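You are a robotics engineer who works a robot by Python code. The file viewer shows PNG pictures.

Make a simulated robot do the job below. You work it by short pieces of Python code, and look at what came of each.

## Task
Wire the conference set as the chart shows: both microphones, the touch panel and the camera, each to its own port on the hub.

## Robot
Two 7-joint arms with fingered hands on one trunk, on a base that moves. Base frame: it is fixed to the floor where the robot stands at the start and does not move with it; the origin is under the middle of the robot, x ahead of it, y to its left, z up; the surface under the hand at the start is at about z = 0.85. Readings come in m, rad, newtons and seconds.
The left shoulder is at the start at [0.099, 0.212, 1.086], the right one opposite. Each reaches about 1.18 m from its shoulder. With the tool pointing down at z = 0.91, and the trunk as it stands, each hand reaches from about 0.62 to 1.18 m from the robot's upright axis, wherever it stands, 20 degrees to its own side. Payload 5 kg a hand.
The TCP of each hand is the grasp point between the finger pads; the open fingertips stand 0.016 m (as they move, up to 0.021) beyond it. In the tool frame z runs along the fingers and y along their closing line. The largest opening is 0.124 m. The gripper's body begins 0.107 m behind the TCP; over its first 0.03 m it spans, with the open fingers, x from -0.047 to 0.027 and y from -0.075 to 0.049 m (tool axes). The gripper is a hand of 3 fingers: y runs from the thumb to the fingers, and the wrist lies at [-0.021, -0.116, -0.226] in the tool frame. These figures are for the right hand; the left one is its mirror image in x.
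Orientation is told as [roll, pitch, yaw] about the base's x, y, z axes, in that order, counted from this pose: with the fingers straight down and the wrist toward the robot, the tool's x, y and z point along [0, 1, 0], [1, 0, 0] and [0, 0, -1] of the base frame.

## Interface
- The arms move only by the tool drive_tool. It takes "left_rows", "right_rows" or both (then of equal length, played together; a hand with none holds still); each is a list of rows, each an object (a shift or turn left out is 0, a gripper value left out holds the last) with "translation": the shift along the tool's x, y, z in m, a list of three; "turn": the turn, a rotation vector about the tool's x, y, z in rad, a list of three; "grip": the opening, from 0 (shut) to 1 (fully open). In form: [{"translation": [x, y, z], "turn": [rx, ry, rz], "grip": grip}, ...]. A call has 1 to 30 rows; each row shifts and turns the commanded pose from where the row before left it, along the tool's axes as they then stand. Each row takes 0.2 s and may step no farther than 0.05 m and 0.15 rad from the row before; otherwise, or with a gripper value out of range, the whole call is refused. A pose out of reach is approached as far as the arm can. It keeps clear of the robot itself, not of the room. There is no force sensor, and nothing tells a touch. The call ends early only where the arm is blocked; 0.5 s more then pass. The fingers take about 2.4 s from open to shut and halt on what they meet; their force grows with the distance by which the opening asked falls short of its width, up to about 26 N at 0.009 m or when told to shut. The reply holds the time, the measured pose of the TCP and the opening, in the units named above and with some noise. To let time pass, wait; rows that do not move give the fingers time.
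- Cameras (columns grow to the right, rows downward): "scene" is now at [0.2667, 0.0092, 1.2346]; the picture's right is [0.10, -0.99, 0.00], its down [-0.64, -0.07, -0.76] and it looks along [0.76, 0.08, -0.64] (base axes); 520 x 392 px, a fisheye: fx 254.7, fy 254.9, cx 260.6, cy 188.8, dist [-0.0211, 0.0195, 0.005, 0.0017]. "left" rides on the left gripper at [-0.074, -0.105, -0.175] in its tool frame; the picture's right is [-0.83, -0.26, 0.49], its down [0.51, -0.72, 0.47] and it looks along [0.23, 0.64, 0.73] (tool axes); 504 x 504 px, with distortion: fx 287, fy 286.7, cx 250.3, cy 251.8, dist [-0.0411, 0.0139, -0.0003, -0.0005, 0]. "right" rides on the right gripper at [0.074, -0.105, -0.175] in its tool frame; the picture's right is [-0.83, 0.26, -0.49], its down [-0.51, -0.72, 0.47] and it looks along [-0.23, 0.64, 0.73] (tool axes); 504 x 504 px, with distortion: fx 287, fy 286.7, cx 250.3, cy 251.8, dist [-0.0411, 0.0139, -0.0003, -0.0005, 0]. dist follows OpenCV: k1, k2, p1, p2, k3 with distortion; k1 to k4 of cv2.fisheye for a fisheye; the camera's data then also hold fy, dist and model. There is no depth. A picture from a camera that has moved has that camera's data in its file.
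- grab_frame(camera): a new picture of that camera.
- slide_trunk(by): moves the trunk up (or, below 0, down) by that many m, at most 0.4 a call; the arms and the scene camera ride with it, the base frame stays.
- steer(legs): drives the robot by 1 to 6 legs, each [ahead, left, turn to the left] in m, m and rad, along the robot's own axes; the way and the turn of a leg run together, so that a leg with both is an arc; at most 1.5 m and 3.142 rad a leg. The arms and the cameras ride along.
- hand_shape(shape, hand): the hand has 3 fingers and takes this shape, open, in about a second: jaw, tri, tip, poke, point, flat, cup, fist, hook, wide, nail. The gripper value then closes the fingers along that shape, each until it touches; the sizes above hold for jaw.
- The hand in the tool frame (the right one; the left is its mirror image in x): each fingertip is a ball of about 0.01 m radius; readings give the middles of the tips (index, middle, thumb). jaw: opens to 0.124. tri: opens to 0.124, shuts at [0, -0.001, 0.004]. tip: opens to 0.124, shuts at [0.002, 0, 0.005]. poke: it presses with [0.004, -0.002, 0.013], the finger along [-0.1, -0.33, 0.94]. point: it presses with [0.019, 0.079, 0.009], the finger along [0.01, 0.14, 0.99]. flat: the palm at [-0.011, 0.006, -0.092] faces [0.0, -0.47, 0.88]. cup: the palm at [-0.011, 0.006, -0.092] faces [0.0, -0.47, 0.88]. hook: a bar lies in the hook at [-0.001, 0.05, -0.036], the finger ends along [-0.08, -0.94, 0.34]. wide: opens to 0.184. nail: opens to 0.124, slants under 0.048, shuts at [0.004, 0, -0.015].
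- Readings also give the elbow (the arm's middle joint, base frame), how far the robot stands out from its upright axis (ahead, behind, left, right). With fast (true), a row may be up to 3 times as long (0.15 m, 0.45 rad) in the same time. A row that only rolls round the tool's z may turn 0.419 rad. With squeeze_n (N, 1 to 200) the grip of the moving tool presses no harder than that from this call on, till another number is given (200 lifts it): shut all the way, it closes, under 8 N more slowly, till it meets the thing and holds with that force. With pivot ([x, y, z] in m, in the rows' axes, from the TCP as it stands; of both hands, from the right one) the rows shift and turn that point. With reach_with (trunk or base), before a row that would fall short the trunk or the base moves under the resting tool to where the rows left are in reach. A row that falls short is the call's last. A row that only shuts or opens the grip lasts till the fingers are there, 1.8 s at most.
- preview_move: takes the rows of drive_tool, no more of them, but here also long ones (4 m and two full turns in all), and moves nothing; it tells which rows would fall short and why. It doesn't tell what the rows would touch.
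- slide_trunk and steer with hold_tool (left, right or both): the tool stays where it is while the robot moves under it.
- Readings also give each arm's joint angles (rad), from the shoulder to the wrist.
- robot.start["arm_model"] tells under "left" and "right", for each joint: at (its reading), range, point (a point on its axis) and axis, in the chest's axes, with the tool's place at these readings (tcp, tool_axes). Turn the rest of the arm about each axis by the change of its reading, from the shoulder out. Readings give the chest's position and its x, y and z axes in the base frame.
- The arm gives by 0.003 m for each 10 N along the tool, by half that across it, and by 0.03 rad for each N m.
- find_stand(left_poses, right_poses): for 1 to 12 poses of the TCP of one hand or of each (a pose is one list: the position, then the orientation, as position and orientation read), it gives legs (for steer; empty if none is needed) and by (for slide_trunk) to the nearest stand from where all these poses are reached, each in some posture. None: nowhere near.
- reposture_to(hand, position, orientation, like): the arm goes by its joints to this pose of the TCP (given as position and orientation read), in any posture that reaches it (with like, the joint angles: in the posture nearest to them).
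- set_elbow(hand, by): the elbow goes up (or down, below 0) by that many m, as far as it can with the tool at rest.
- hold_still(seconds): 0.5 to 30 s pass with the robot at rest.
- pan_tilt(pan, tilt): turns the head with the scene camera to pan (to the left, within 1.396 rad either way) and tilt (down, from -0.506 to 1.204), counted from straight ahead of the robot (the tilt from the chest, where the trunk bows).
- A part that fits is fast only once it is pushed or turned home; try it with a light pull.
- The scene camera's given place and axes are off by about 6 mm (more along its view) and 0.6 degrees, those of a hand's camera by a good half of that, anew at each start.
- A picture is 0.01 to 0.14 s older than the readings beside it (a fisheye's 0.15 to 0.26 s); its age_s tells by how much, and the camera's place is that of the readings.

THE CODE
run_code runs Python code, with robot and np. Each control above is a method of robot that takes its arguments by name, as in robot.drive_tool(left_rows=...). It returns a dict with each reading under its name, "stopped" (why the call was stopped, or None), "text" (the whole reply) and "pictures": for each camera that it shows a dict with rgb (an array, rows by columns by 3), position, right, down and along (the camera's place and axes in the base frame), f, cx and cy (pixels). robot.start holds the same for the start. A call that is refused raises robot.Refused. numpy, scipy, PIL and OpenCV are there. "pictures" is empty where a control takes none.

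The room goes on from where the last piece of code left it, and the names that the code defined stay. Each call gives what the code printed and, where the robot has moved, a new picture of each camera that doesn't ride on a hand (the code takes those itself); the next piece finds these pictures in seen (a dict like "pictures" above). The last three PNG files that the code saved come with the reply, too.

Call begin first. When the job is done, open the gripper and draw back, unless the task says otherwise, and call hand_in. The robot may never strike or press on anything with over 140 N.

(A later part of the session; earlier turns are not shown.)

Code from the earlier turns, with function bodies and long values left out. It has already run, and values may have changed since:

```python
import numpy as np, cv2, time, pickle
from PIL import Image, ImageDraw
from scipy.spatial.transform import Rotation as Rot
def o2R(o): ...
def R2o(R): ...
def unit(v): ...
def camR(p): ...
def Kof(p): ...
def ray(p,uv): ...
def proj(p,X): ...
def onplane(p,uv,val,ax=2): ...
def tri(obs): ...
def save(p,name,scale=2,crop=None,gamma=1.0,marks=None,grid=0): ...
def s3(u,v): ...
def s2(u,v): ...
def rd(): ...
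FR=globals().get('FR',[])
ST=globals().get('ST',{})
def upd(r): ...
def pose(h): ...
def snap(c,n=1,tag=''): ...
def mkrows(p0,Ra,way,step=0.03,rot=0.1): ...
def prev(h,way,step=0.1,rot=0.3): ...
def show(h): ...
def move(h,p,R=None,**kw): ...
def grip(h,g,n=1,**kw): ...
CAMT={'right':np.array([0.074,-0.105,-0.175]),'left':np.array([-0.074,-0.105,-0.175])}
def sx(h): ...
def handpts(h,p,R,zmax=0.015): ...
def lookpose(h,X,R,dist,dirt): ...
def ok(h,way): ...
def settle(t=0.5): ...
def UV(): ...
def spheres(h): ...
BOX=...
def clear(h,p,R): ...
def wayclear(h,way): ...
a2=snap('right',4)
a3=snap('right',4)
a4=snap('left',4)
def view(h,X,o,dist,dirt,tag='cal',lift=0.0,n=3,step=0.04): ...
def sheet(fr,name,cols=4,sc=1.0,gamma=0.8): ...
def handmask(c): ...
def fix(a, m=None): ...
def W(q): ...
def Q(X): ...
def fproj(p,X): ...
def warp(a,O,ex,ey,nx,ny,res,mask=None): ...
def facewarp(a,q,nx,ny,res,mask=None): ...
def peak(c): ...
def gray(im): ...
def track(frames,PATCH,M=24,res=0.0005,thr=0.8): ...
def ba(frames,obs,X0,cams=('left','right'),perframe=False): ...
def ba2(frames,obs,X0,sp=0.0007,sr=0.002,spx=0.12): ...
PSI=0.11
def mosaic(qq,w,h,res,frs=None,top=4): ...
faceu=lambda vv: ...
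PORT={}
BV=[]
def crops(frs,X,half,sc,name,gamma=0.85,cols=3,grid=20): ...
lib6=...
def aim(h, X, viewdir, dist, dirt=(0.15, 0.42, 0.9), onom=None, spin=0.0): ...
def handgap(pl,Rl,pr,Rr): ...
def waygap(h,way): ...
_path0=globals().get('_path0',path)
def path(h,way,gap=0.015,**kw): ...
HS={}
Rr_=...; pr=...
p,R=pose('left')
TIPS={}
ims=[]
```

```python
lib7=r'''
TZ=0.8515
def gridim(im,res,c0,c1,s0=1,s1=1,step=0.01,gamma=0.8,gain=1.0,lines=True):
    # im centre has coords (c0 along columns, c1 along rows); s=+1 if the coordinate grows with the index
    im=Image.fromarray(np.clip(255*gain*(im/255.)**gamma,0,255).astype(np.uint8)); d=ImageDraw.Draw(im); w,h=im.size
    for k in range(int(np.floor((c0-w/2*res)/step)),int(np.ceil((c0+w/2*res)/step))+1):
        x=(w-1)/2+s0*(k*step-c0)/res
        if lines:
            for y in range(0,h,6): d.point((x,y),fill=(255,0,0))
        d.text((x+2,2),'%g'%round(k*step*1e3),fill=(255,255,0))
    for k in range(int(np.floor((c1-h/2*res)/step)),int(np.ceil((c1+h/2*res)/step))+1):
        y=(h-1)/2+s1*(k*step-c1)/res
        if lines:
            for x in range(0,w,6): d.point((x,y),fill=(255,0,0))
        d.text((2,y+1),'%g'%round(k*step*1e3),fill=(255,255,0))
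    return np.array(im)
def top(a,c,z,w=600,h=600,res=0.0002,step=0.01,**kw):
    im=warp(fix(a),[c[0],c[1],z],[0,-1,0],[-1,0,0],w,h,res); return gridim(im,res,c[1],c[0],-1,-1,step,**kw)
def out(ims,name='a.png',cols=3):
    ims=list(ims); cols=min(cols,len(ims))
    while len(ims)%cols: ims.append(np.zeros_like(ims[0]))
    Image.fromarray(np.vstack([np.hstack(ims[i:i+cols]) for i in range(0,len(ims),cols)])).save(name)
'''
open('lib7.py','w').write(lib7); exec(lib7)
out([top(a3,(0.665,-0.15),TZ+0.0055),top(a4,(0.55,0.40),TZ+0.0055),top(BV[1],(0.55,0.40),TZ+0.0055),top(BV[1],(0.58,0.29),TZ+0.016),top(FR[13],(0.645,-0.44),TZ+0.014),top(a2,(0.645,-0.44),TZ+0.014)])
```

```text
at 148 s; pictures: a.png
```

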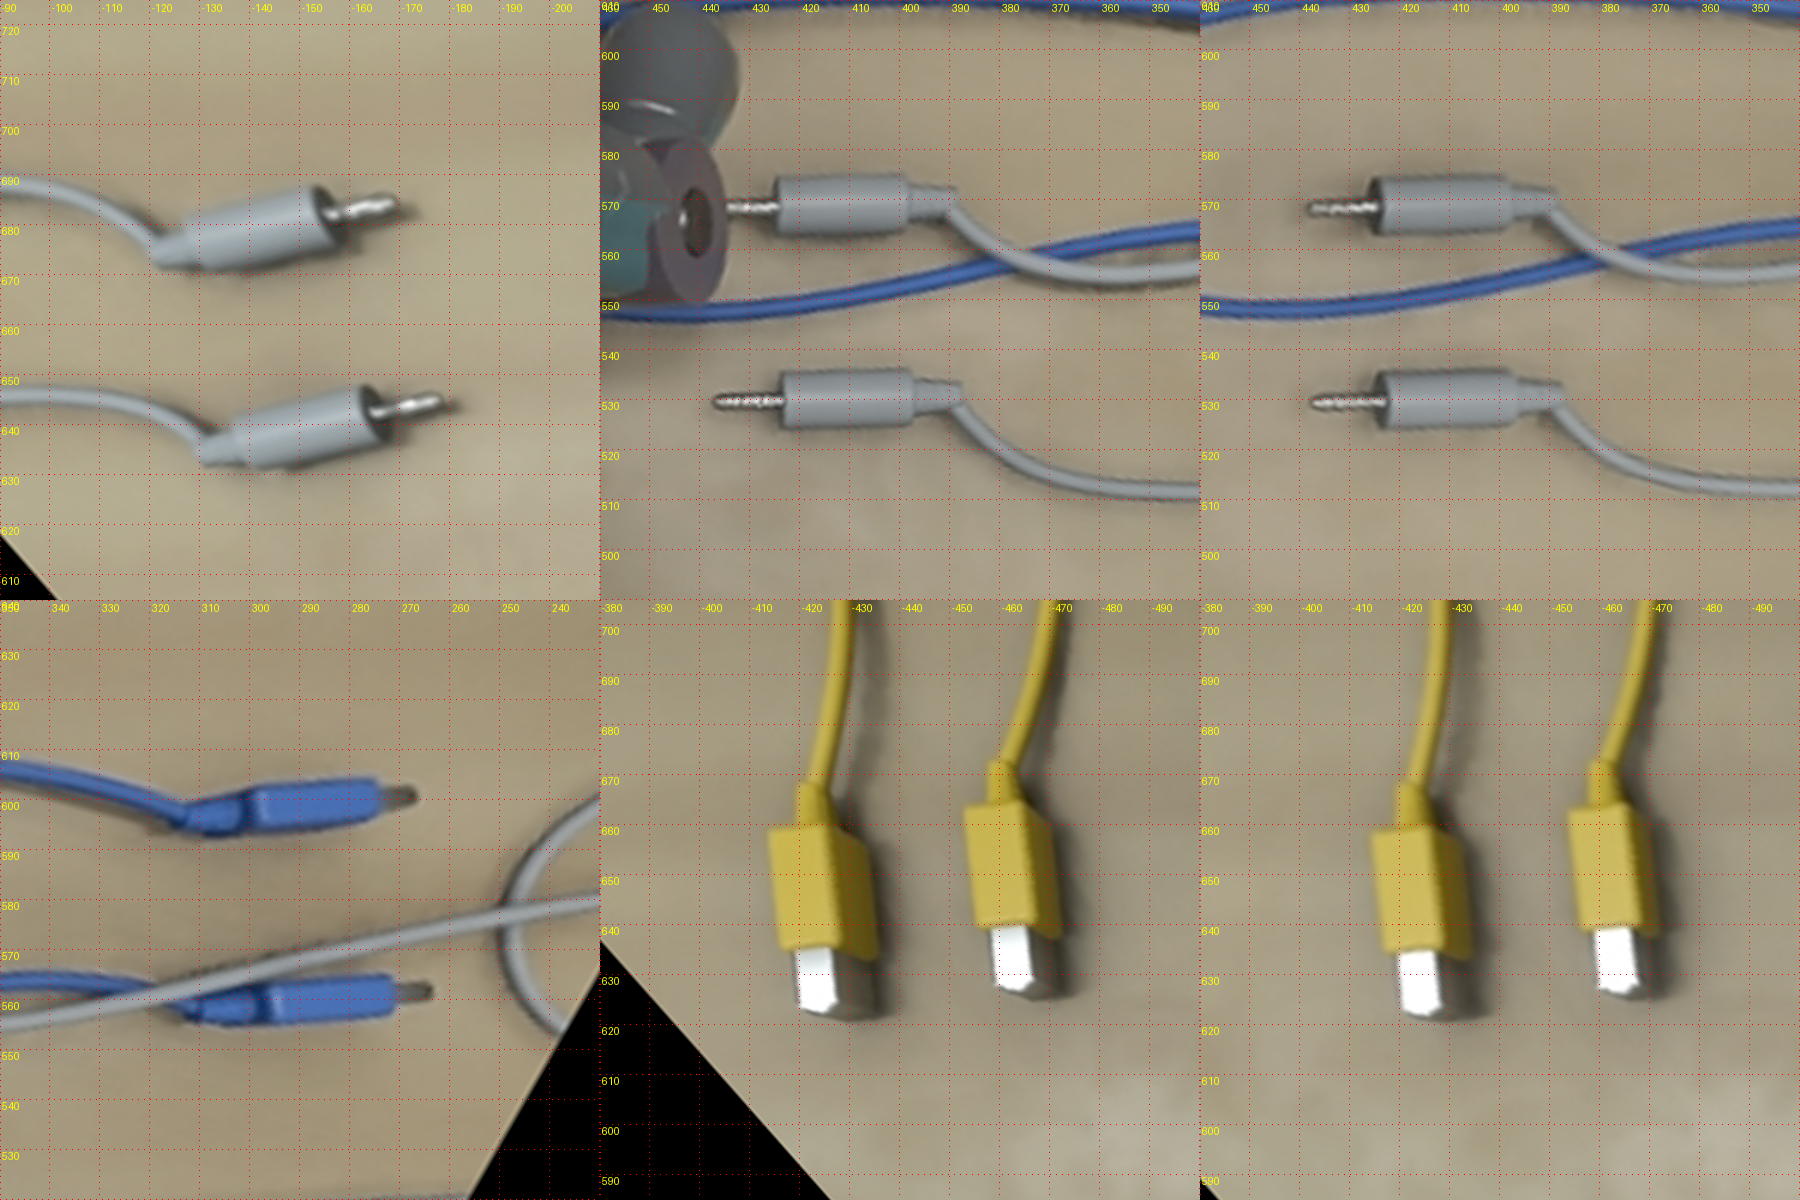

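```python
lib8=r'''
UP=np.array([0,0,1.])
def PIN(h): return np.array([0.0017*sx(h),-0.0003,0.0042])
def gR(h,f,tilt=0.5,roll=0.0,rev=False):
    f=unit(f); up=unit(UP-f*(f@UP)); up=Rot.from_rotvec(f*roll).as_matrix()@up
    z=-np.cos(tilt)*up+np.sin(tilt)*f; x=-sx(h)*(np.cos(tilt)*f+np.sin(tilt)*up)*(-1 if rev else 1)
    R=np.c_[x,np.cross(z,x),z]
    l=unit([0.0028*sx(h),0.032,0.002]); ax=np.cross([0,1,0],l); Rp=Rot.from_rotvec(unit(ax)*np.arcsin(np.linalg.norm(ax))).as_matrix()
    return R@Rp.T
def gpose(h,X,f,**kw):
    R=gR(h,f,**kw); return np.array(X,float)-R@PIN(h),R
def pinch(h):
    p,R=pose(h); t=np.array(ST[h+'_fingertips']); return p+R@t[0],p+R@t[2]
def fine(h,p,R=None,tol=0.0004,n=3,**kw):
    R=pose(h)[1] if R is None else R
    for i in range(n):
        p0,Ra=pose(h)
        if i and np.linalg.norm(p0-p)<tol and Rot.from_matrix(Ra.T@R).magnitude()<0.004: break
        move(h,p,R,quiet=True,**kw); settle(0.5)
    p0,Ra=pose(h); print(h,'fine err',np.round((p0-p)*1e3,1),np.round(Rot.from_matrix(Ra@R.T).as_rotvec(),3))
def rel(h,d,n=1,rv=None,pivot=None,**kw):
    # relative shift (base axes) of the commanded pose in n rows
    p,R=pose(h); row={'translation':(R.T@np.array(d,float)/n).tolist()}
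    if rv is not None: row['turn']=(R.T@np.array(rv,float)/n).tolist()
    if pivot is not None: kw['pivot']=(R.T@(np.array(pivot)-p)).tolist()
    return upd(robot.drive_tool(**{h+'_rows':[row]*n},**kw))
'''
open('lib8.py','w').write(lib8); exec(lib8)
u,v=UV()
for n in PORT: PORT[n][2]=0.8892
pg,Rg=gpose('left',[0.5688,0.408,TZ+0.012],[-0.02,1,0]); print(R2o(Rg))
pi,Ri=gpose('left',W(PORT['left'])-u*0.04,u); print(R2o(Ri),clear('left',pi+u*0.024,Ri))
print(prev('left',[(pg+[0,0,0.05],Rg),(pg,Rg),(pg+[0,0,0.08],Rg),(pi+[0,0,0.03],Ri),(pi,Ri)])['text'])
pi2,Ri2=gpose('left',W(PORT['lmic'])-u*0.04,u)
print(prev('left',[(pg+[0,0,0.05],Rg),(pg,Rg),(pg+[0,0,0.08],Rg),(pi2+[0,0,0.03],Ri),(pi2,Ri)])['text'])
```

```text
[ 0.4977 -0.0964  0.0668]
[ 0.4977 -0.0964 -1.414 ] (np.float64(0.004401562574604842), 'hub', 0)
every row is in reach
left fingertips at the last pose, as now bent (base frame): [[0.862, -0.001, 0.888], [0.843, 0.021, 0.948], [0.859, 0.03, 0.888]]
every row is in reach
left fingertips at the last pose, as now bent (base frame): [[0.81, 0.457, 0.889], [0.791, 0.479, 0.95], [0.807, 0.488, 0.89]]
at 148 s; pictures: scene
```

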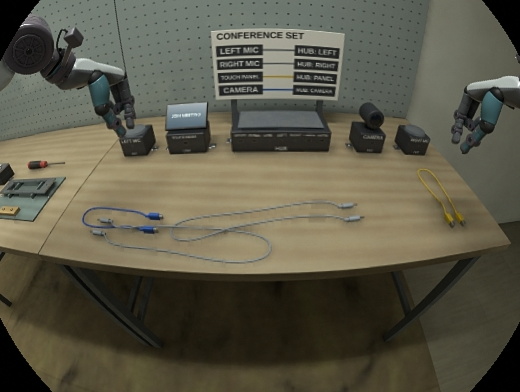

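```python
grip('left',0.19,n=1)
path('left',[(pg+[0,0,0.08],Rg),(pg+[0,0,0.025],Rg)],step=0.025); settle(); fine('left',pg+[0,0,0.025],Rg); show('left'); print(pinch('left'))
a=snap('left',3); save(a,'b.png',2,gamma=0.8)
out([top(a,(0.5688,0.408),TZ+0.0057)])
```

```text
left width 0.0239 tips [[-0.0019, 0.0211, 0.0051], [0.0128, -0.0037, -0.0573], [0.0, -0.0222, 0.0022]]
left at [0.5689 0.4085 0.8925] err mm [ 0.2  1.  -0.5] rot [0.005 0.006 0.003] w 0.0242 clear 0.027 ('table', 2)
left fine err [ 0.6 -0.7  0.1] [-0.006  0.002  0.001]
left p [0.5693 0.4068 0.8931] o [0.492, -0.094, 0.068] w 0.0242 q [-0.311, 1.737, 0.918, 2.512, 0.738, -1.573, 1.035] elb [0.197, 0.6781, 1.1298] t 154.7
(array([0.5907, 0.409 , 0.8897]), array([0.5474, 0.4063, 0.8891]))
at 155 s; pictures: scene, b.png, a.png
```

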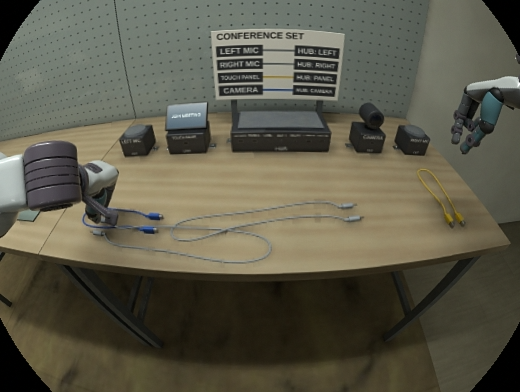

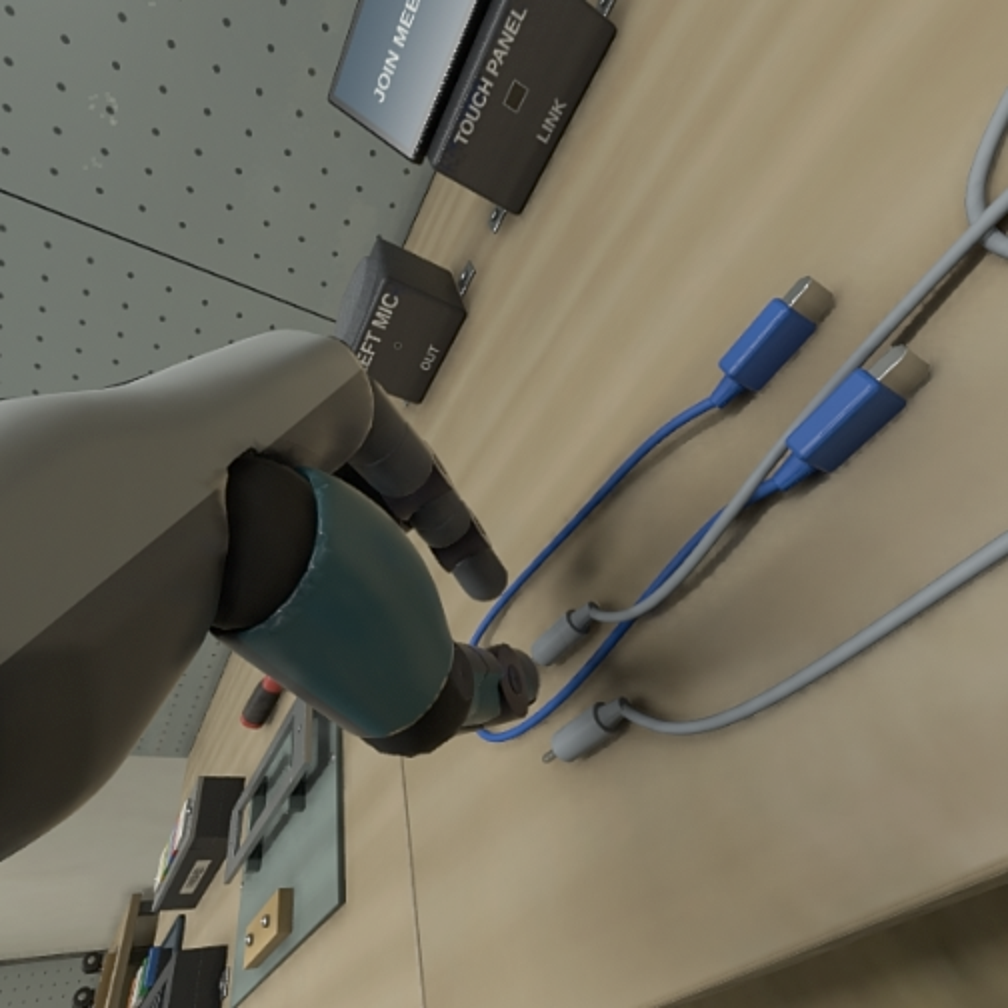

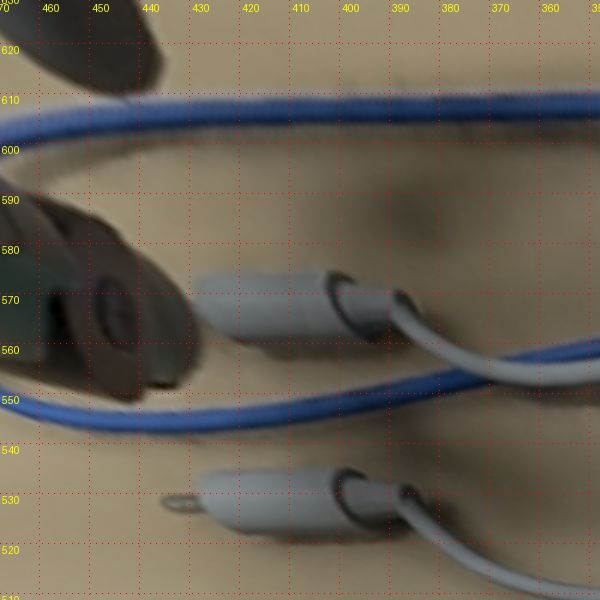

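```python
r=upd(robot.slide_trunk(by=0.10)); show('left'); show('right'); print(ST['chest position'],ST['chest axes'],ST['robot x, y, heading'])
pg,Rg=gpose('left',[0.529,0.407,TZ+0.0160],[-0.02,1,0])
path('left',[(pg+[0,0,0.06],Rg),(pg+[0,0,0.02],Rg)],step=0.025); settle(); fine('left',pg+[0,0,0.02],Rg); show('left'); print(pinch('left'))
a=snap('left',3); out([top(a,(0.529,0.407),TZ+0.0057)])
```

```text
left p [0.5679 0.407  0.9907] o [0.494, -0.094, 0.066] w 0.0243 q [0.01, 1.897, 0.447, 2.475, 0.782, -1.431, 1.166] elb [0.198, 0.6605, 1.3111] t 156.5
right p [ 0.6599 -0.3507  1.1606] o [0.2, 0.003, 0.003] w 0.0129 q [0.208, 1.923, 0.585, 2.044, 1.691, -0.998, 0.782] elb [0.1695, -0.6534, 1.3467] t 156.5
[0.0649, -0.0003, 1.1924] [[0.8556, 0.0, -0.5177], [0.0, 1.0, 0.0], [0.5177, 0.0, 0.8556]] [-0.0019, 0.0012, -0.003]
Traceback (most recent call last):
  File "code25", line 4, in <module>
    path('left',[(pg+[0,0,0.06],Rg),(pg+[0,0,0.02],Rg)],step=0.025); settle(); fine('left',pg+[0,0,0.02],Rg); show('left'); print(pinch('left'))
    ~~~~^^^^^^^^^^^^^^^^^^^^^^^^^^^^^^^^^^^^^^^^^^^^^^^^^^^^^^^^^^^
Exception: left hand would fall short: row 1, 2 (row 1: joint 4 at its end (1 is at the shoulder); short by 0.036 m and 0.0 rad; the last pose is in reach with the trunk moved by 0.05 m; with reach_with the robot looks for a place from which the rows are in reach)
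left fingertips at the last pose, as now bent (base frame): [[0.551, 0.409, 0.89], [0.521, 0.39, 0.949], [0.508, 0.407, 0.889]]
at 157 s; pictures: scene
```

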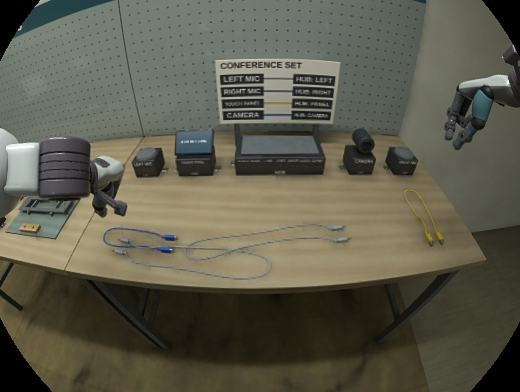

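```python
r=upd(robot.slide_trunk(by=0.12)); show('left'); print(ST['chest position'],ST['chest axes'],ST['robot x, y, heading'])
p0,Ra=pose('left')
way=[(np.r_[p0[:2],0.93],Rg),(pg+[0,0,0.02],Rg)]
print(prev('left',way+[(pg+[-0.025,0,0],Rg),(pi2+[0,0,0.03],Ri),(pi2+u*0.03,Ri),(pi+u*0.03,Ri)])['text'])
path('left',way,step=0.025); settle(); fine('left',pg+[0,0,0.02],Rg); show('left'); print(pinch('left'))
a=snap('left',3); out([top(a,(0.529,0.407),TZ+0.0057)])
```

```text
left p [0.5699 0.4074 1.1118] o [0.495, -0.09, 0.069] w 0.0243 q [-0.178, 2.039, 0.375, 2.402, 0.796, -1.319, 1.255] elb [0.1955, 0.6342, 1.4875] t 158.6
[0.034, 0.0003, 1.3152] [[0.9383, 0.0001, -0.3459], [0.0, 1.0, 0.0], [0.3459, 0.0, 0.9383]] [-0.0019, 0.0012, -0.003]
left hand would fall short: row 15 (row 15: joint 1, 2 at its end (1 is at the shoulder); short by 0.076 m and 0.0 rad; another posture of the arm reaches the last pose; with reach_with the robot looks for a place from which the rows are in reach)
left fingertips at the last pose, as now bent (base frame): [[0.893, -0.005, 0.892], [0.871, 0.023, 0.951], [0.887, 0.038, 0.891]]
left at [0.5268 0.4056 0.8923] err mm [-2.1 -0.9  0.3] rot [-0.005 -0.002  0.004] w 0.0243 clear 0.026 ('table', 2)
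left fine err [ 0.1 -0.8 -1. ] [-0.005  0.001  0.006]
left p [0.529  0.4057 0.891 ] o [0.493, -0.095, 0.073] w 0.0243 q [-0.738, 2.115, 0.356, 2.354, 0.297, -1.349, 1.679] elb [0.2989, 0.6131, 1.3898] t 165.0
(array([0.5504, 0.408 , 0.8876]), array([0.5071, 0.4051, 0.887 ]))
at 165 s; pictures: scene, a.png
```

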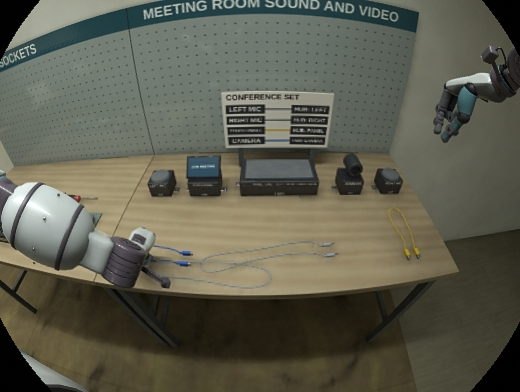

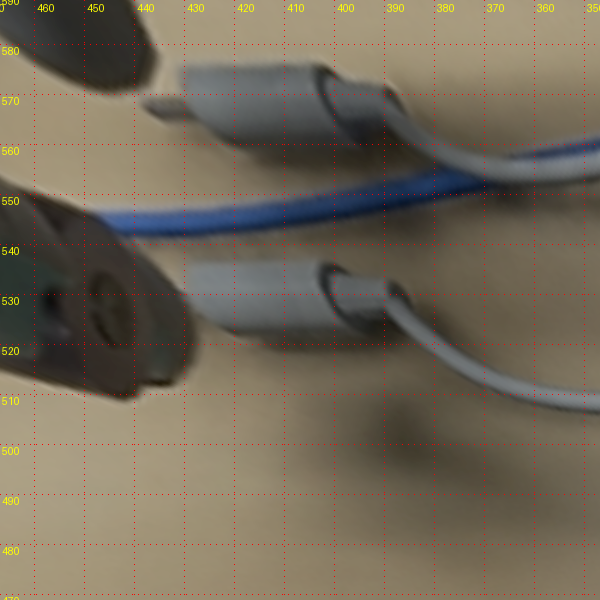

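```python
rel('left',[-0.001,0.001,-0.0195],n=4); settle(); print(pinch('left'))
grip('left',0.0,n=2,squeeze_n=3); settle(0.5); print(pinch('left'),ST['left_grip_width'])
rel('left',[-0.022,0,0],n=6); settle(); print(pinch('left'),ST['left_grip_width'])
a=snap('left',3); out([top(a,(0.52,0.407),TZ+0.0057)]); save(a,'b.png',4,crop=(170,230,370,430),gamma=0.7)
```

```text
(array([0.5502, 0.4091, 0.8704]), array([0.5069, 0.4062, 0.8698]))
left width 0.0 tips [[-0.0024, 0.0082, 0.0047], [0.0132, -0.0034, -0.0635], [-0.0003, -0.0079, 0.0036]]
(array([0.5374, 0.4073, 0.8698]), array([0.5212, 0.4075, 0.8703])) 0.0
(array([0.5138, 0.4061, 0.8696]), array([0.499 , 0.4069, 0.8708])) 0.0
at 172 s; pictures: scene, a.png, b.png
```

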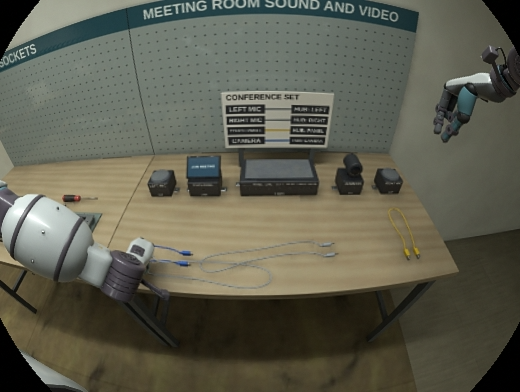

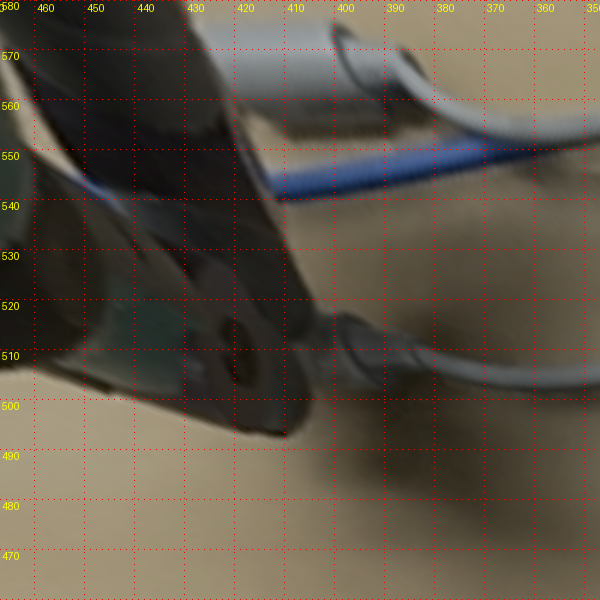

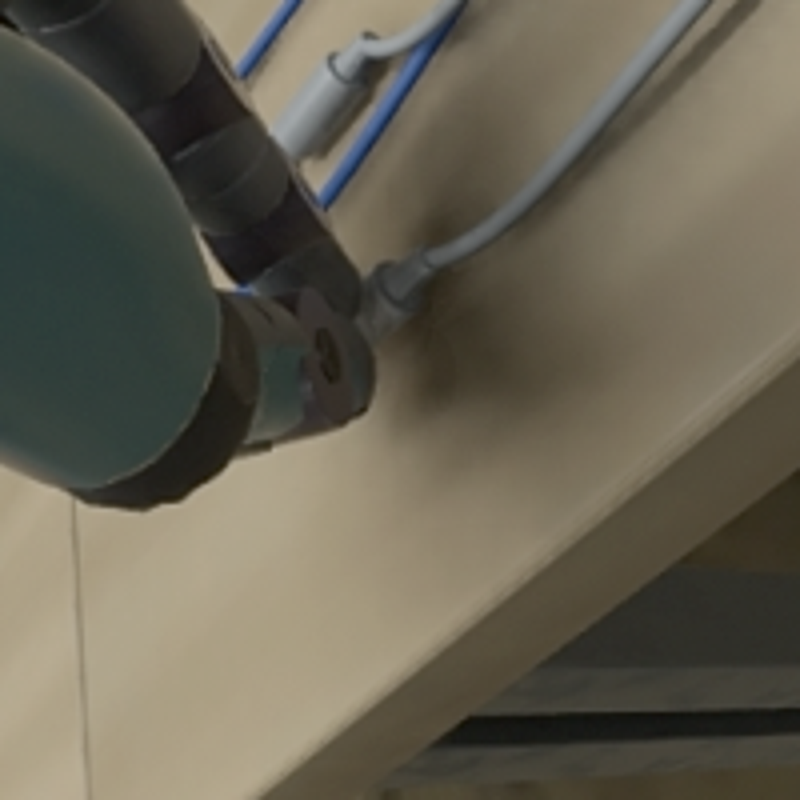

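```python
grip('left',0.19,n=1,squeeze_n=200); rel('left',[0,0,0.018],n=3); settle(); print(pinch('left'))
a=snap('left',3); out([top(a,(0.51,0.407),TZ+0.0057)])
```

```text
left width 0.0232 tips [[-0.0024, 0.0223, 0.005], [0.0129, -0.0044, -0.0567], [0.0, -0.0227, 0.0038]]
(array([0.5289, 0.409 , 0.8879]), array([0.4839, 0.4073, 0.8858]))
at 176 s; pictures: scene, a.png
```

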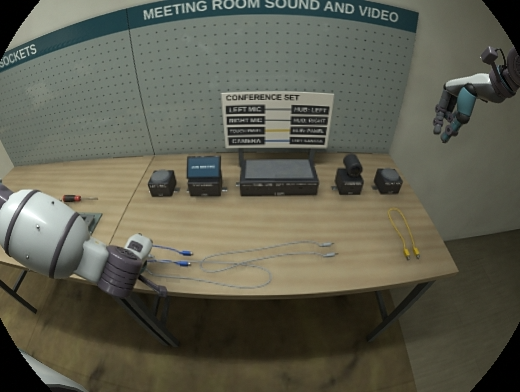

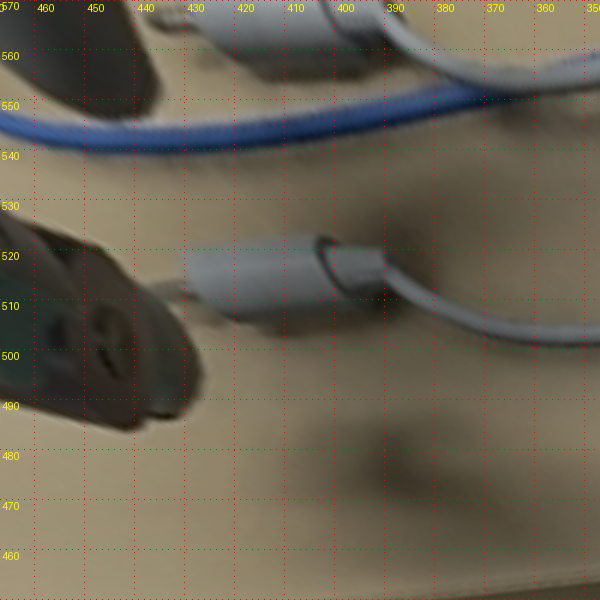

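```python
pg,Rg=gpose('left',[0.5140,0.409,TZ+0.0105],[-0.11,1,0])
fine('left',pg+[0,0,0.018],Rg,n=2)
for dz in(0.010,0.005,0.002,0.001,0.001):
    rel('left',[0,0,-dz],n=2); settle(); print(pose('left')[0]-pg,pinch('left'),ST['left_grip_width'])
a=snap('left',3); save(a,'b.png',4,crop=(170,230,370,430),gamma=0.6)
```

```text
left fine err [ 0.8 -0.7 -1.5] [ 0.002 -0.001  0.004]
[ 0.0002 -0.0009  0.0063] (array([0.5365, 0.4115, 0.8695]), array([0.4918, 0.4059, 0.8673])) 0.0232
[-0.001   0.0001  0.0026] (array([0.5353, 0.4125, 0.8657]), array([0.4906, 0.4068, 0.8636])) 0.0235
[-0.0012 -0.0003  0.0014] (array([0.5351, 0.4121, 0.8645]), array([0.4914, 0.4068, 0.864 ])) 0.0248
[ 0.0002 -0.0005  0.0017] (array([0.5365, 0.4119, 0.8648]), array([0.4909, 0.4073, 0.8642])) 0.0245
[-0.0002 -0.0009  0.0015] (array([0.5361, 0.4114, 0.8646]), array([0.4907, 0.4065, 0.8638])) 0.024
at 186 s; pictures: scene, b.png
```

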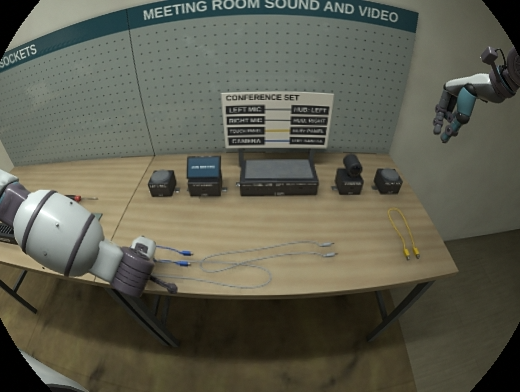

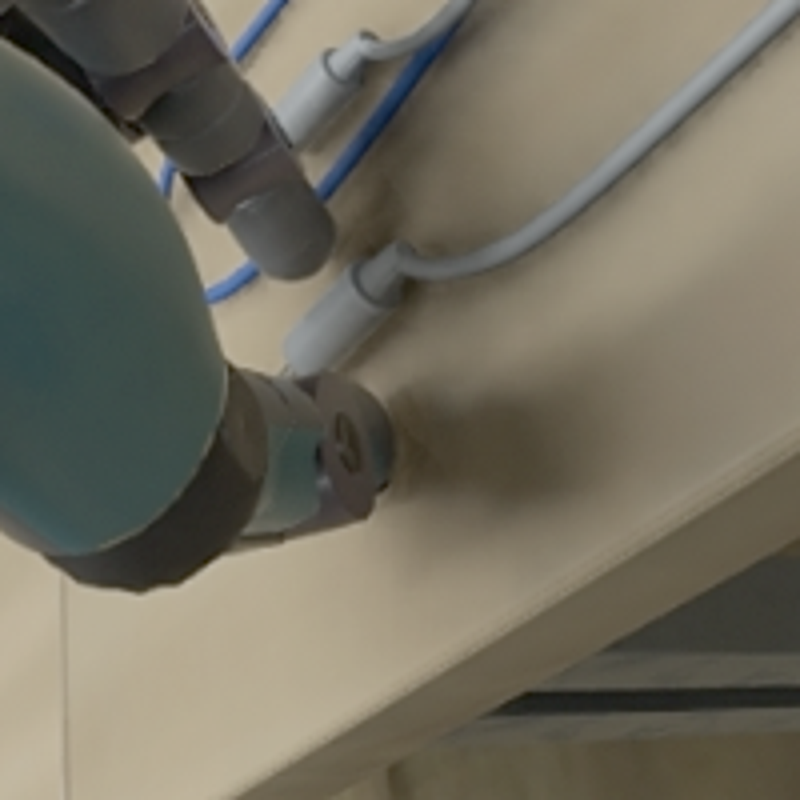

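```python
rel('left',[0,0,0.001]); 
grip('left',0.0,n=2,squeeze_n=12); settle(0.5); print(pinch('left'),ST['left_grip_width'])
a=snap('left',3); i1=np.array(save(a,None,4,crop=(170,230,370,430),gamma=0.6))
rel('left',[0,0,0.03],n=6); settle(); print(pinch('left'),ST['left_grip_width'],ST['left_fingertips'])
a=snap('left',3); i2=np.array(save(a,None,4,crop=(170,230,370,430),gamma=0.6)); out([i1,i2])
```

```text
left width 0.0046 tips [[-0.0032, 0.0143, 0.0049], [0.0132, -0.0039, -0.0633], [0.0019, -0.01, 0.0043]]
(array([0.5287, 0.4101, 0.8627]), array([0.5039, 0.4103, 0.8632])) 0.0043
(array([0.5217, 0.4096, 0.8892]), array([0.5083, 0.4103, 0.8913])) 0.0001 [[-0.0032, 0.0072, 0.0047], [0.0129, -0.0057, -0.0613], [0.0009, -0.0057, 0.003]]
at 191 s; pictures: scene, a.png
```

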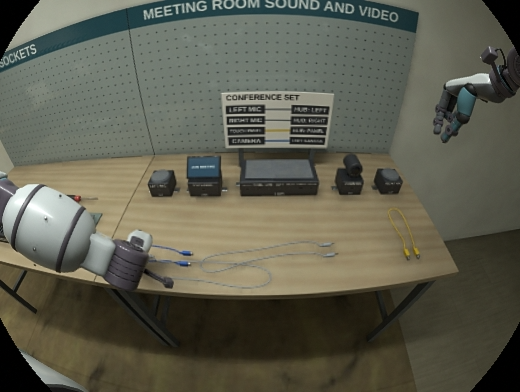

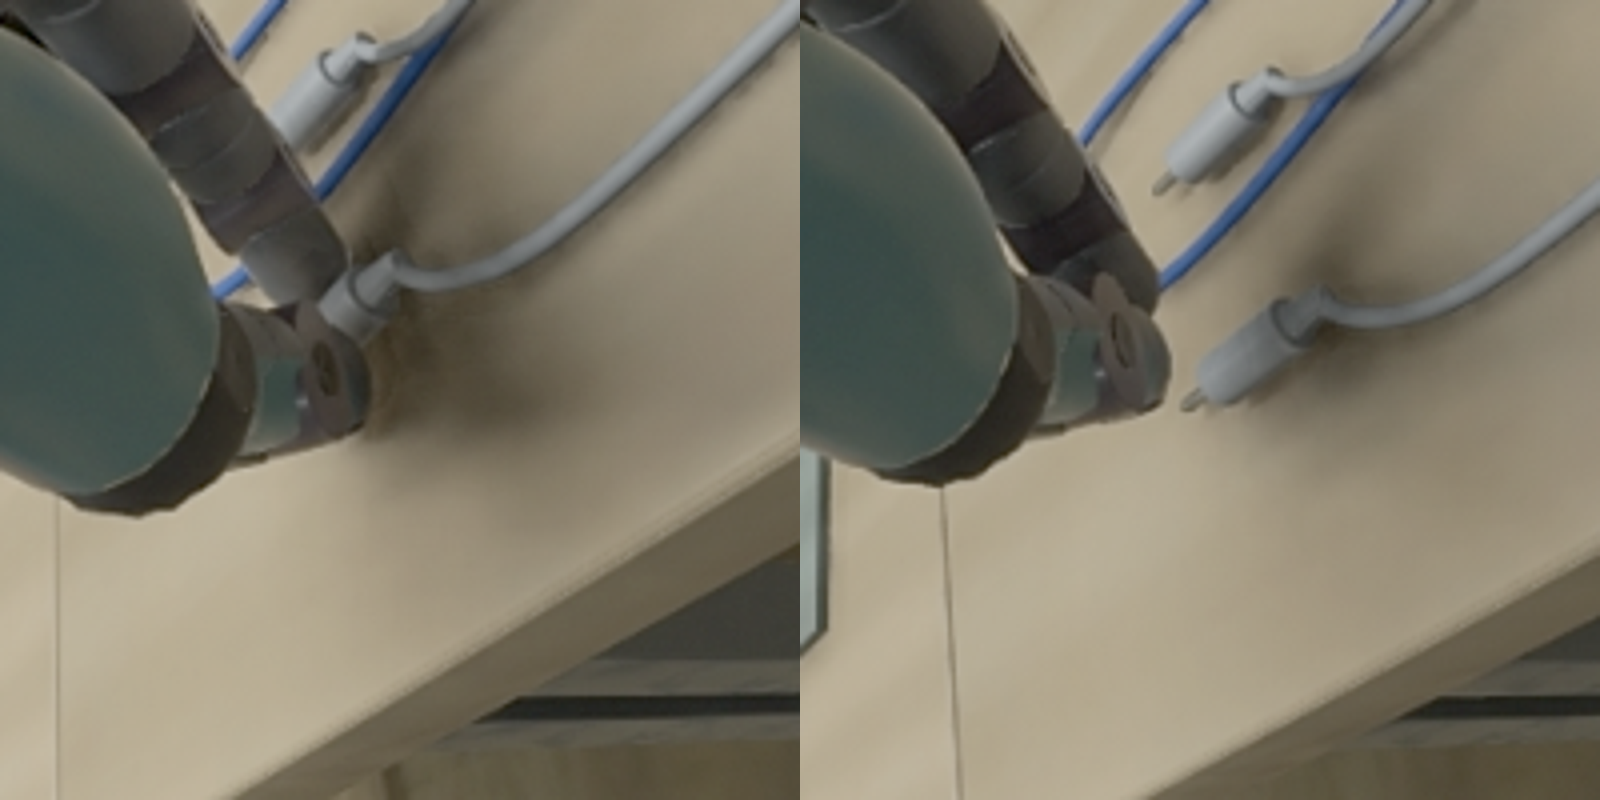

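```python
rel('left',[0,0,0.015],n=2)
upd(robot.hand_shape(shape='nail',hand='left'))
for g in(0.3,0.2):
    grip('left',g,n=2,squeeze_n=200); settle()
R=o2R([0,0,0.11]); move('left',[0.514,0.409,0.875],R); settle(); show('left'); print(pinch('left'))
a=snap('left',3); out([top(a,(0.51,0.407),TZ+0.0057)]); save(a,'b.png',4,crop=(170,230,370,430),gamma=0.6)
```

```text
left width 0.0375 tips [[-0.0044, 0.0292, -0.0156], [0.0135, -0.0053, -0.057], [-0.0035, -0.0284, -0.0174]]
left width 0.0258 tips [[-0.0045, 0.0226, -0.0152], [0.0128, -0.0041, -0.0569], [-0.003, -0.0231, -0.0175]]
left at [0.514  0.4103 0.8765] err mm [0.  1.3 1.5] rot [ 0.    -0.002 -0.002] w 0.0255 clear 0.028 ('table', 0)
left p [0.514  0.4104 0.8764] o [0.0, -0.003, 0.108] w 0.0255 q [-0.438, 1.688, 0.201, 2.281, 0.468, -0.82, 1.422] elb [0.1239, 0.6859, 1.3245] t 199.7
(array([0.5369, 0.4084, 0.8917]), array([0.4914, 0.4048, 0.8927]))
at 200 s; pictures: scene, a.png, b.png
```

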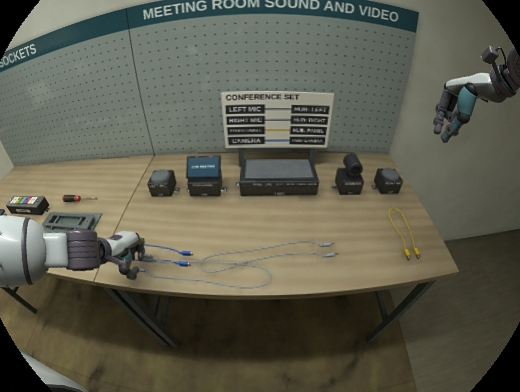

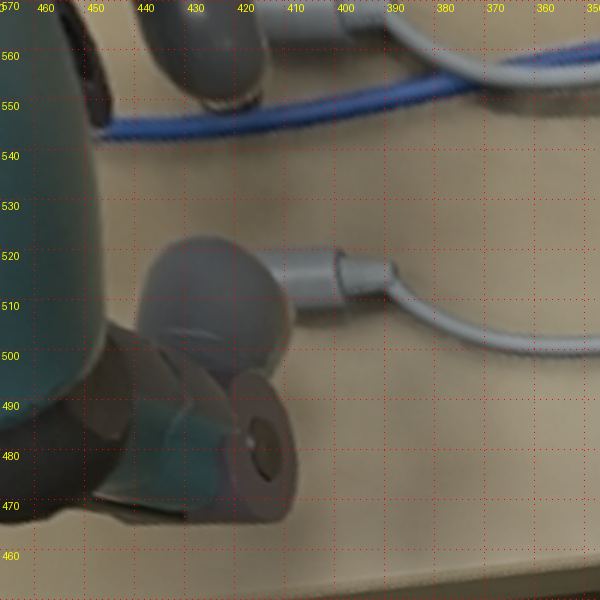

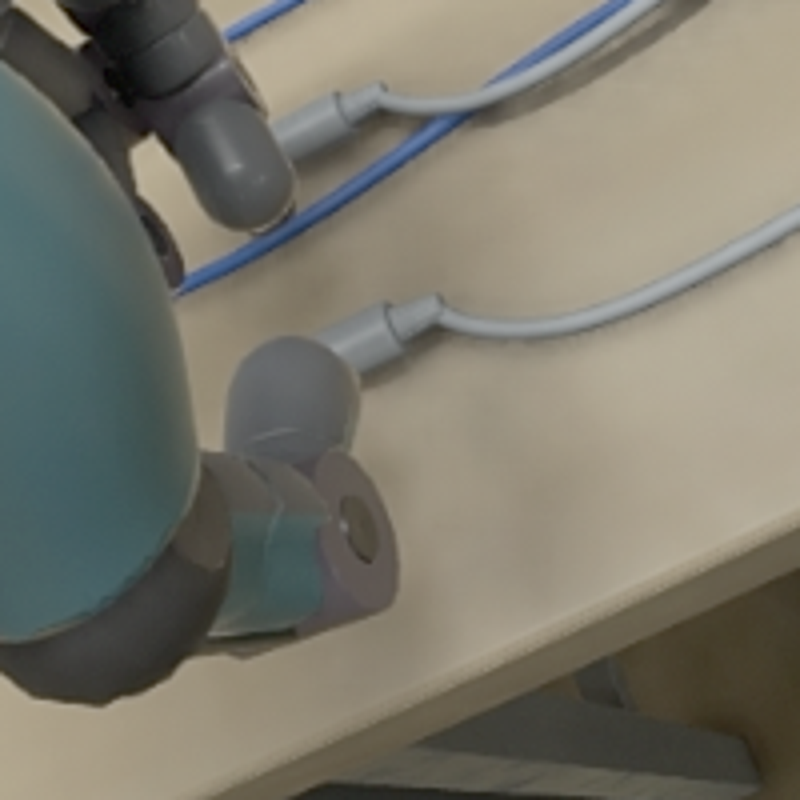

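```python
grip('left',0.16,n=2); settle()
R=o2R([0,0,0.03]); t=np.array(ST['left_fingertips']); c=(t[0]+t[2])/2; print(c)
pg=np.array([0.5115,0.410,TZ+0.011])-R@c
fine('left',pg+[0,0,0.014],R,n=2)
for dz in(0.008,0.004,0.002,0.001,0.001):
    rel('left',[0,0,-dz],n=2); settle(); print(pose('left')[0]-pg,pinch('left'),ST['left_grip_width'])
a=snap('left',3); i0=np.array(save(a,None,3,crop=(170,230,370,430),gamma=0.6))
grip('left',0.0,n=2,squeeze_n=5); settle(0.5); print(pinch('left'),ST['left_grip_width'])
a=snap('left',3); i1=np.array(save(a,None,3,crop=(170,230,370,430),gamma=0.6))
rel('left',[0,0,0.032],n=4); settle(); print(pinch('left'),ST['left_grip_width'],ST['left_fingertips'])
a=snap('left',3); i2=np.array(save(a,None,3,crop=(170,230,370,430),gamma=0.6)); out([i0,i1,i2])
```

```text
left width 0.0193 tips [[-0.0049, 0.0201, -0.0136], [0.0128, -0.0041, -0.0569], [-0.0033, -0.0211, -0.0159]]
[-0.0041 -0.0005 -0.0147]
left fine err [ 1.4  0.3 -0.1] [ 0.002 -0.005  0.005]
[0.0001 0.0007 0.0078] (array([0.5322, 0.4105, 0.8692]), array([0.491 , 0.4107, 0.8713])) 0.0192
[0.0007 0.0003 0.0033] (array([0.5328, 0.4102, 0.8648]), array([0.4916, 0.4103, 0.8669])) 0.0192
[0.0002 0.0006 0.0011] (array([0.5323, 0.4104, 0.8626]), array([0.4911, 0.4106, 0.8647])) 0.0192
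[ 0.0004  0.0007 -0.0002] (array([0.5325, 0.4106, 0.8612]), array([0.4913, 0.4107, 0.8633])) 0.0192
[ 0.0009  0.0003 -0.0003] (array([0.533 , 0.4102, 0.8611]), array([0.4918, 0.4103, 0.8632])) 0.0192
left width 0.005 tips [[-0.0058, 0.0103, -0.0138], [0.0128, -0.0036, -0.0675], [-0.003, -0.0152, -0.0176]]
(array([0.5232, 0.4089, 0.8611]), array([0.4976, 0.4108, 0.8648])) 0.005
(array([0.521 , 0.409 , 0.8927]), array([0.4954, 0.4109, 0.8964])) 0.005 [[-0.0058, 0.0103, -0.0138], [0.0136, -0.0031, -0.0691], [-0.003, -0.0152, -0.0176]]
at 214 s; pictures: scene, a.png
```

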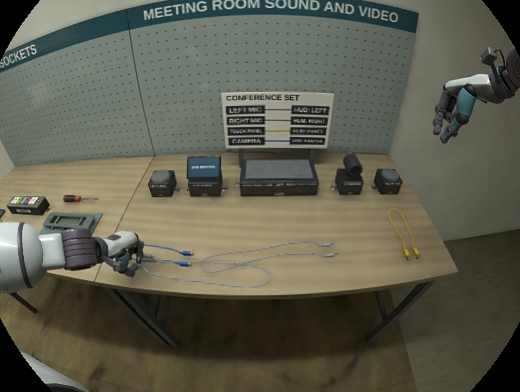

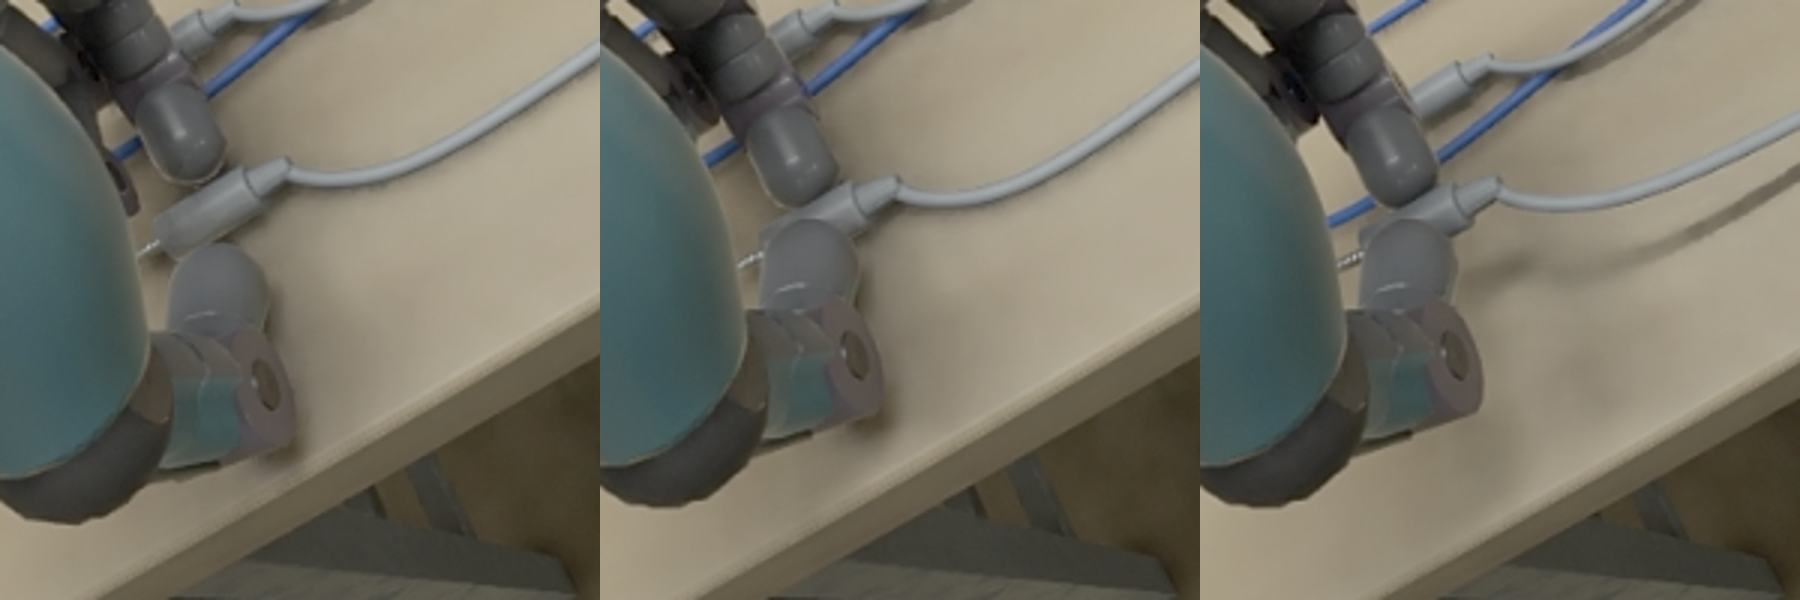

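```python
p0,Ra=pose('left')
Rn=o2R([0,0,PSI-np.pi/2])
path('left',[(p0+[0,0,0.05],Ra),([0.62,0.38,0.94],o2R([0,0,-0.4])),([0.74,0.33,0.90],Rn)],step=0.015,rot=0.08); settle(); show('left')
c=np.mean(pinch('left'),0); print(c)
for vd in ([0.1,1,-0.45],[0.3,1,-0.6]):
    p,R=aim('right',c,vd,0.22,dirt=(0.2,0.4,0.9)); print(p,R2o(R),clear('right',p,R),handgap(*pose('left'),p,R),p+R@[-0.021,-0.116,-0.226])
    print(prev('right',[(p+[0,-0.2,0.1],R),(p,R)])['text'])
```

```text
left at [0.7419 0.3295 0.9001] err mm [ 1.9 -0.5  0.1] rot [-0.006 -0.003  0.001] w 0.0049 clear 0.041 ('table', 0)
left p [0.7418 0.3301 0.8991] o [-0.004, -0.006, -1.46] w 0.0049 q [-0.805, 2.56, 0.25, 1.365, 0.229, 0.806, 1.107] elb [0.435, 0.4675, 1.4349] t 220.6
[0.7371 0.3316 0.9137]
[0.8072 0.2561 0.8501] [ 0.7882 -0.1853  0.4561] (np.float64(-0.02), 'panel', 3) 0.05707957254817378 [0.758  0.037  0.9707]
right hand would fall short: row 6, 7, 8, 9 (row 6: joint 1, 5 at its end (1 is at the shoulder); short by 0.052 m and 0.087 rad; another posture of the arm reaches the last pose; with reach_with the robot looks for a place from which the rows are in reach)
right fingertips at the last pose, as now bent (base frame): [[0.819, 0.267, 0.85], [0.819, 0.206, 0.879], [0.791, 0.249, 0.843]]
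[0.7986 0.2398 0.8642] [ 0.6531 -0.2023  0.3353] (np.float64(-0.018158595242965352), 'panel', 3) 0.05020475139696565 [0.7104 0.046  1.0042]
right hand would fall short: row 7, 8, 9 (row 7: joint 1, 2 at its end (1 is at the shoulder); short by 0.064 m and 0.0 rad; another posture of the arm reaches the last pose; with reach_with the robot looks for a place from which the rows are in reach)
right fingertips at the last pose, as now bent (base frame): [[0.812, 0.249, 0.864], [0.802, 0.193, 0.899], [0.783, 0.235, 0.857]]
at 221 s; pictures: scene
```

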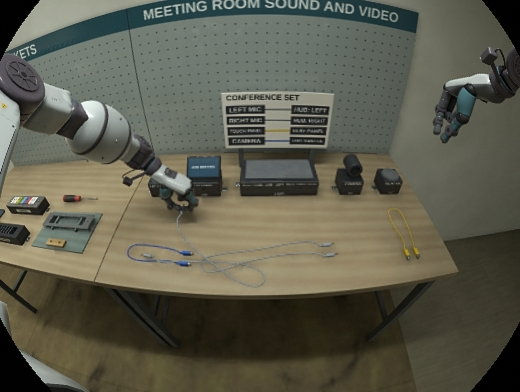

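```python
lib9=r'''
AM=robot.start['arm_model']
def _rod(a,t):
    K=np.array([[0,-a[2],a[1]],[a[2],0,-a[0]],[-a[1],a[0],0]]); return np.eye(3)+np.sin(t)*K+(1-np.cos(t))*K@K
_A={h:(np.array([unit(a) for a in AM[h]['axis']]),np.array(AM[h]['point']),np.array(AM[h]['at']),np.array(AM[h]['range']),np.array(AM[h]['tcp']),np.array(AM[h]['tool_axes']).T) for h in('left','right')}
def chest(): return np.array(ST['chest position']),np.array(ST['chest axes']).T
def fk(h,q,ch=None):
    ax,pt,at,rg,tcp,Rt=_A[h]; t,R=ch or chest(); P=[];A=[]
    for i in range(7):
        P.append(R@pt[i]+t);A.append(R@ax[i]); Ri=_rod(ax[i],q[i]-at[i]); t=t+R@(pt[i]-Ri@pt[i]); R=R@Ri
    return R@tcp+t,R@Rt,np.array(P),np.array(A)
def ik(h,p,R,q0,ch=None,n=60,m=0.06):
    rg=_A[h][3]; q=np.array(q0,float); lo,hi=rg[:,0]+m,rg[:,1]-m
    for it in range(n):
        pp,RR,P,A=fk(h,q,ch); e=np.r_[p-pp,0.3*Rot.from_matrix(R@RR.T).as_rotvec()]
        if np.linalg.norm(e)<5e-4 and np.all(q>=lo-1e-9) and np.all(q<=hi+1e-9): return q
        J=np.r_[np.cross(A,pp-P).T,0.3*A.T]
        for k in range(2):
            dq=J.T@np.linalg.solve(J@J.T+1e-3*np.eye(6),e)
            blk=((q<=lo)&(dq<0))|((q>=hi)&(dq>0))
            if not blk.any(): break
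            J[:,blk]=0
        dq*=min(1,0.4/np.abs(dq).max()); q=np.clip(q+dq,lo,hi)
    return None
def armsph(h,q,ch=None):
    _,_,P,A=fk(h,q,ch); e,w=P[3],P[5]
    return [(e+(w-e)*s,r) for s,r in((0,0.085),(0.25,0.08),(0.5,0.08),(0.7,0.07),(0.85,0.055),(1,0.055))]
def sphclear(S):
    best=9
    for X,r in S:
        q=Q(X)
        if q[0]>0.48-r: best=min(best,X[2]-r-TZ)
        for n,(lo,hi) in BOX.items(): best=min(best,np.linalg.norm(np.maximum(0,np.maximum(np.array(lo)-q,q-np.array(hi))))-r)
    return best
def wsph(h,p=None,R=None):
    if p is None: p,R=pose(h)
    return [(R@c+p,r) for c,r in spheres(h)]
def sgap(A,B):
    a=np.array([x[0] for x in A]);b=np.array([x[0] for x in B])
    return (np.linalg.norm(a[:,None]-b[None],axis=2)-np.array([x[1] for x in A])[:,None]-np.array([x[1] for x in B])[None]).min()
def los(C,X,S):
    d=X-C; L=np.linalg.norm(d); d=d/L; g=9
    for c,r in S:
        t=np.clip((c-C)@d,0,L); g=min(g,np.linalg.norm(C+t*d-c)-r)
    return g
def findview(h,X,vd,cone=0.15,dist=(0.13,0.28),N=1500,seed=0,other=None,wrot=0.03,margin=0.025,pix=None,ntry=25):
    rng=np.random.default_rng(seed); o='left' if h=='right' else 'right'; X=np.array(X,float)
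    O=other or (wsph(o)+armsph(o,ST[o+'_joint angles'])); p0,Ra=pose(h); cands=[]
    camA=np.array([[-0.83,0.26,-0.49],[-0.51,-0.72,0.47],[-0.23,0.64,0.73]])
    for i in range(N):
        uu,vv=(rng.uniform(75,200),rng.uniform(90,420)) if rng.random()<0.7 else (rng.uniform(120,330),rng.uniform(75,130))
        if pix is not None: uu,vv=pix
        dt=unit(np.array([(uu-250)/275,(vv-252)/275,1])@camA)
        w=unit(unit(vd)+cone*rng.uniform(-1,1,3)); d=rng.uniform(*dist)
        p,R=aim(h,X,w,d,dt,spin=rng.uniform(-2,2)); S=wsph(h,p,R)
        if sphclear(S)<margin or sgap(S,O)<margin: continue
        cands.append((d+0.1*np.linalg.norm(w-unit(vd))+wrot*Rot.from_matrix(Ra.T@R).magnitude(),p,R,d,w,(uu,vv)))
    cands.sort(key=lambda c:c[0]); res=[]
    for c in cands[:ntry*4]:
        q=ik(h,c[1],c[2],ST[h+'_joint angles'])
        if q is None: continue
        S=armsph(h,q)
        if sphclear(S)<margin or sgap(S,O)<margin: continue
        res.append(c+(q,))
        if len(res)>=4: break
    for c in res[:2]: print('view d=%.3f'%c[3],'w',np.round(c[4],2),'pix',np.round(c[5]),'p',c[1],'o',np.round(R2o(c[2]),2),'q',np.round(c[6],2))
    return res
'''
open('lib9.py','w').write(lib9); exec(lib9)
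for h in('left','right'): print(fk(h,ST[h+'_joint angles'])[0],pose(h)[0],fk(h,ST[h+'_joint angles'])[2][3],ST[h+'_elbow'])
upd(robot.hand_shape(shape='fist',hand='right')); grip('right',0.0,n=1)
r=upd(robot.slide_trunk(by=-0.2,hold_tool='left')); show('left'); show('right'); print(ST['chest position'])
c=np.mean(pinch('left'),0)
t0=time.time(); vs=findview('right',c+[0.01,0,0],[0.1,1,-0.5]); print(time.time()-t0)
```

```text
[0.7416 0.3291 0.8995] [0.7418 0.3301 0.8991] [0.4367 0.4667 1.4367] [0.435, 0.4675, 1.4349]
[ 0.6604 -0.3523  1.2816] [ 0.6602 -0.3515  1.2813] [ 0.1544 -0.6274  1.524 ] [0.1545, -0.6272, 1.5274]
right width 0.0 tips [[0.0076, -0.0064, -0.0694], [-0.0144, -0.009, -0.069], [0.0266, 0.0213, -0.0237]]
left p [0.7417 0.3296 0.8995] o [-0.002, -0.005, -1.462] w 0.0049 q [-0.12, 2.553, 0.112, 1.588, 0.168, 0.911, 1.274] elb [0.3901, 0.4719, 1.3807] t 226.3
right p [ 0.6603 -0.3515  1.0816] o [0.2, -0.002, 0.002] w 0.0 q [0.405, 1.953, 0.429, 2.077, 1.716, -0.937, 0.784] elb [0.1653, -0.6511, 1.2901] t 226.3
[0.078, -0.0001, 1.119]
3.6094515323638916
at 226 s; pictures: scene
```

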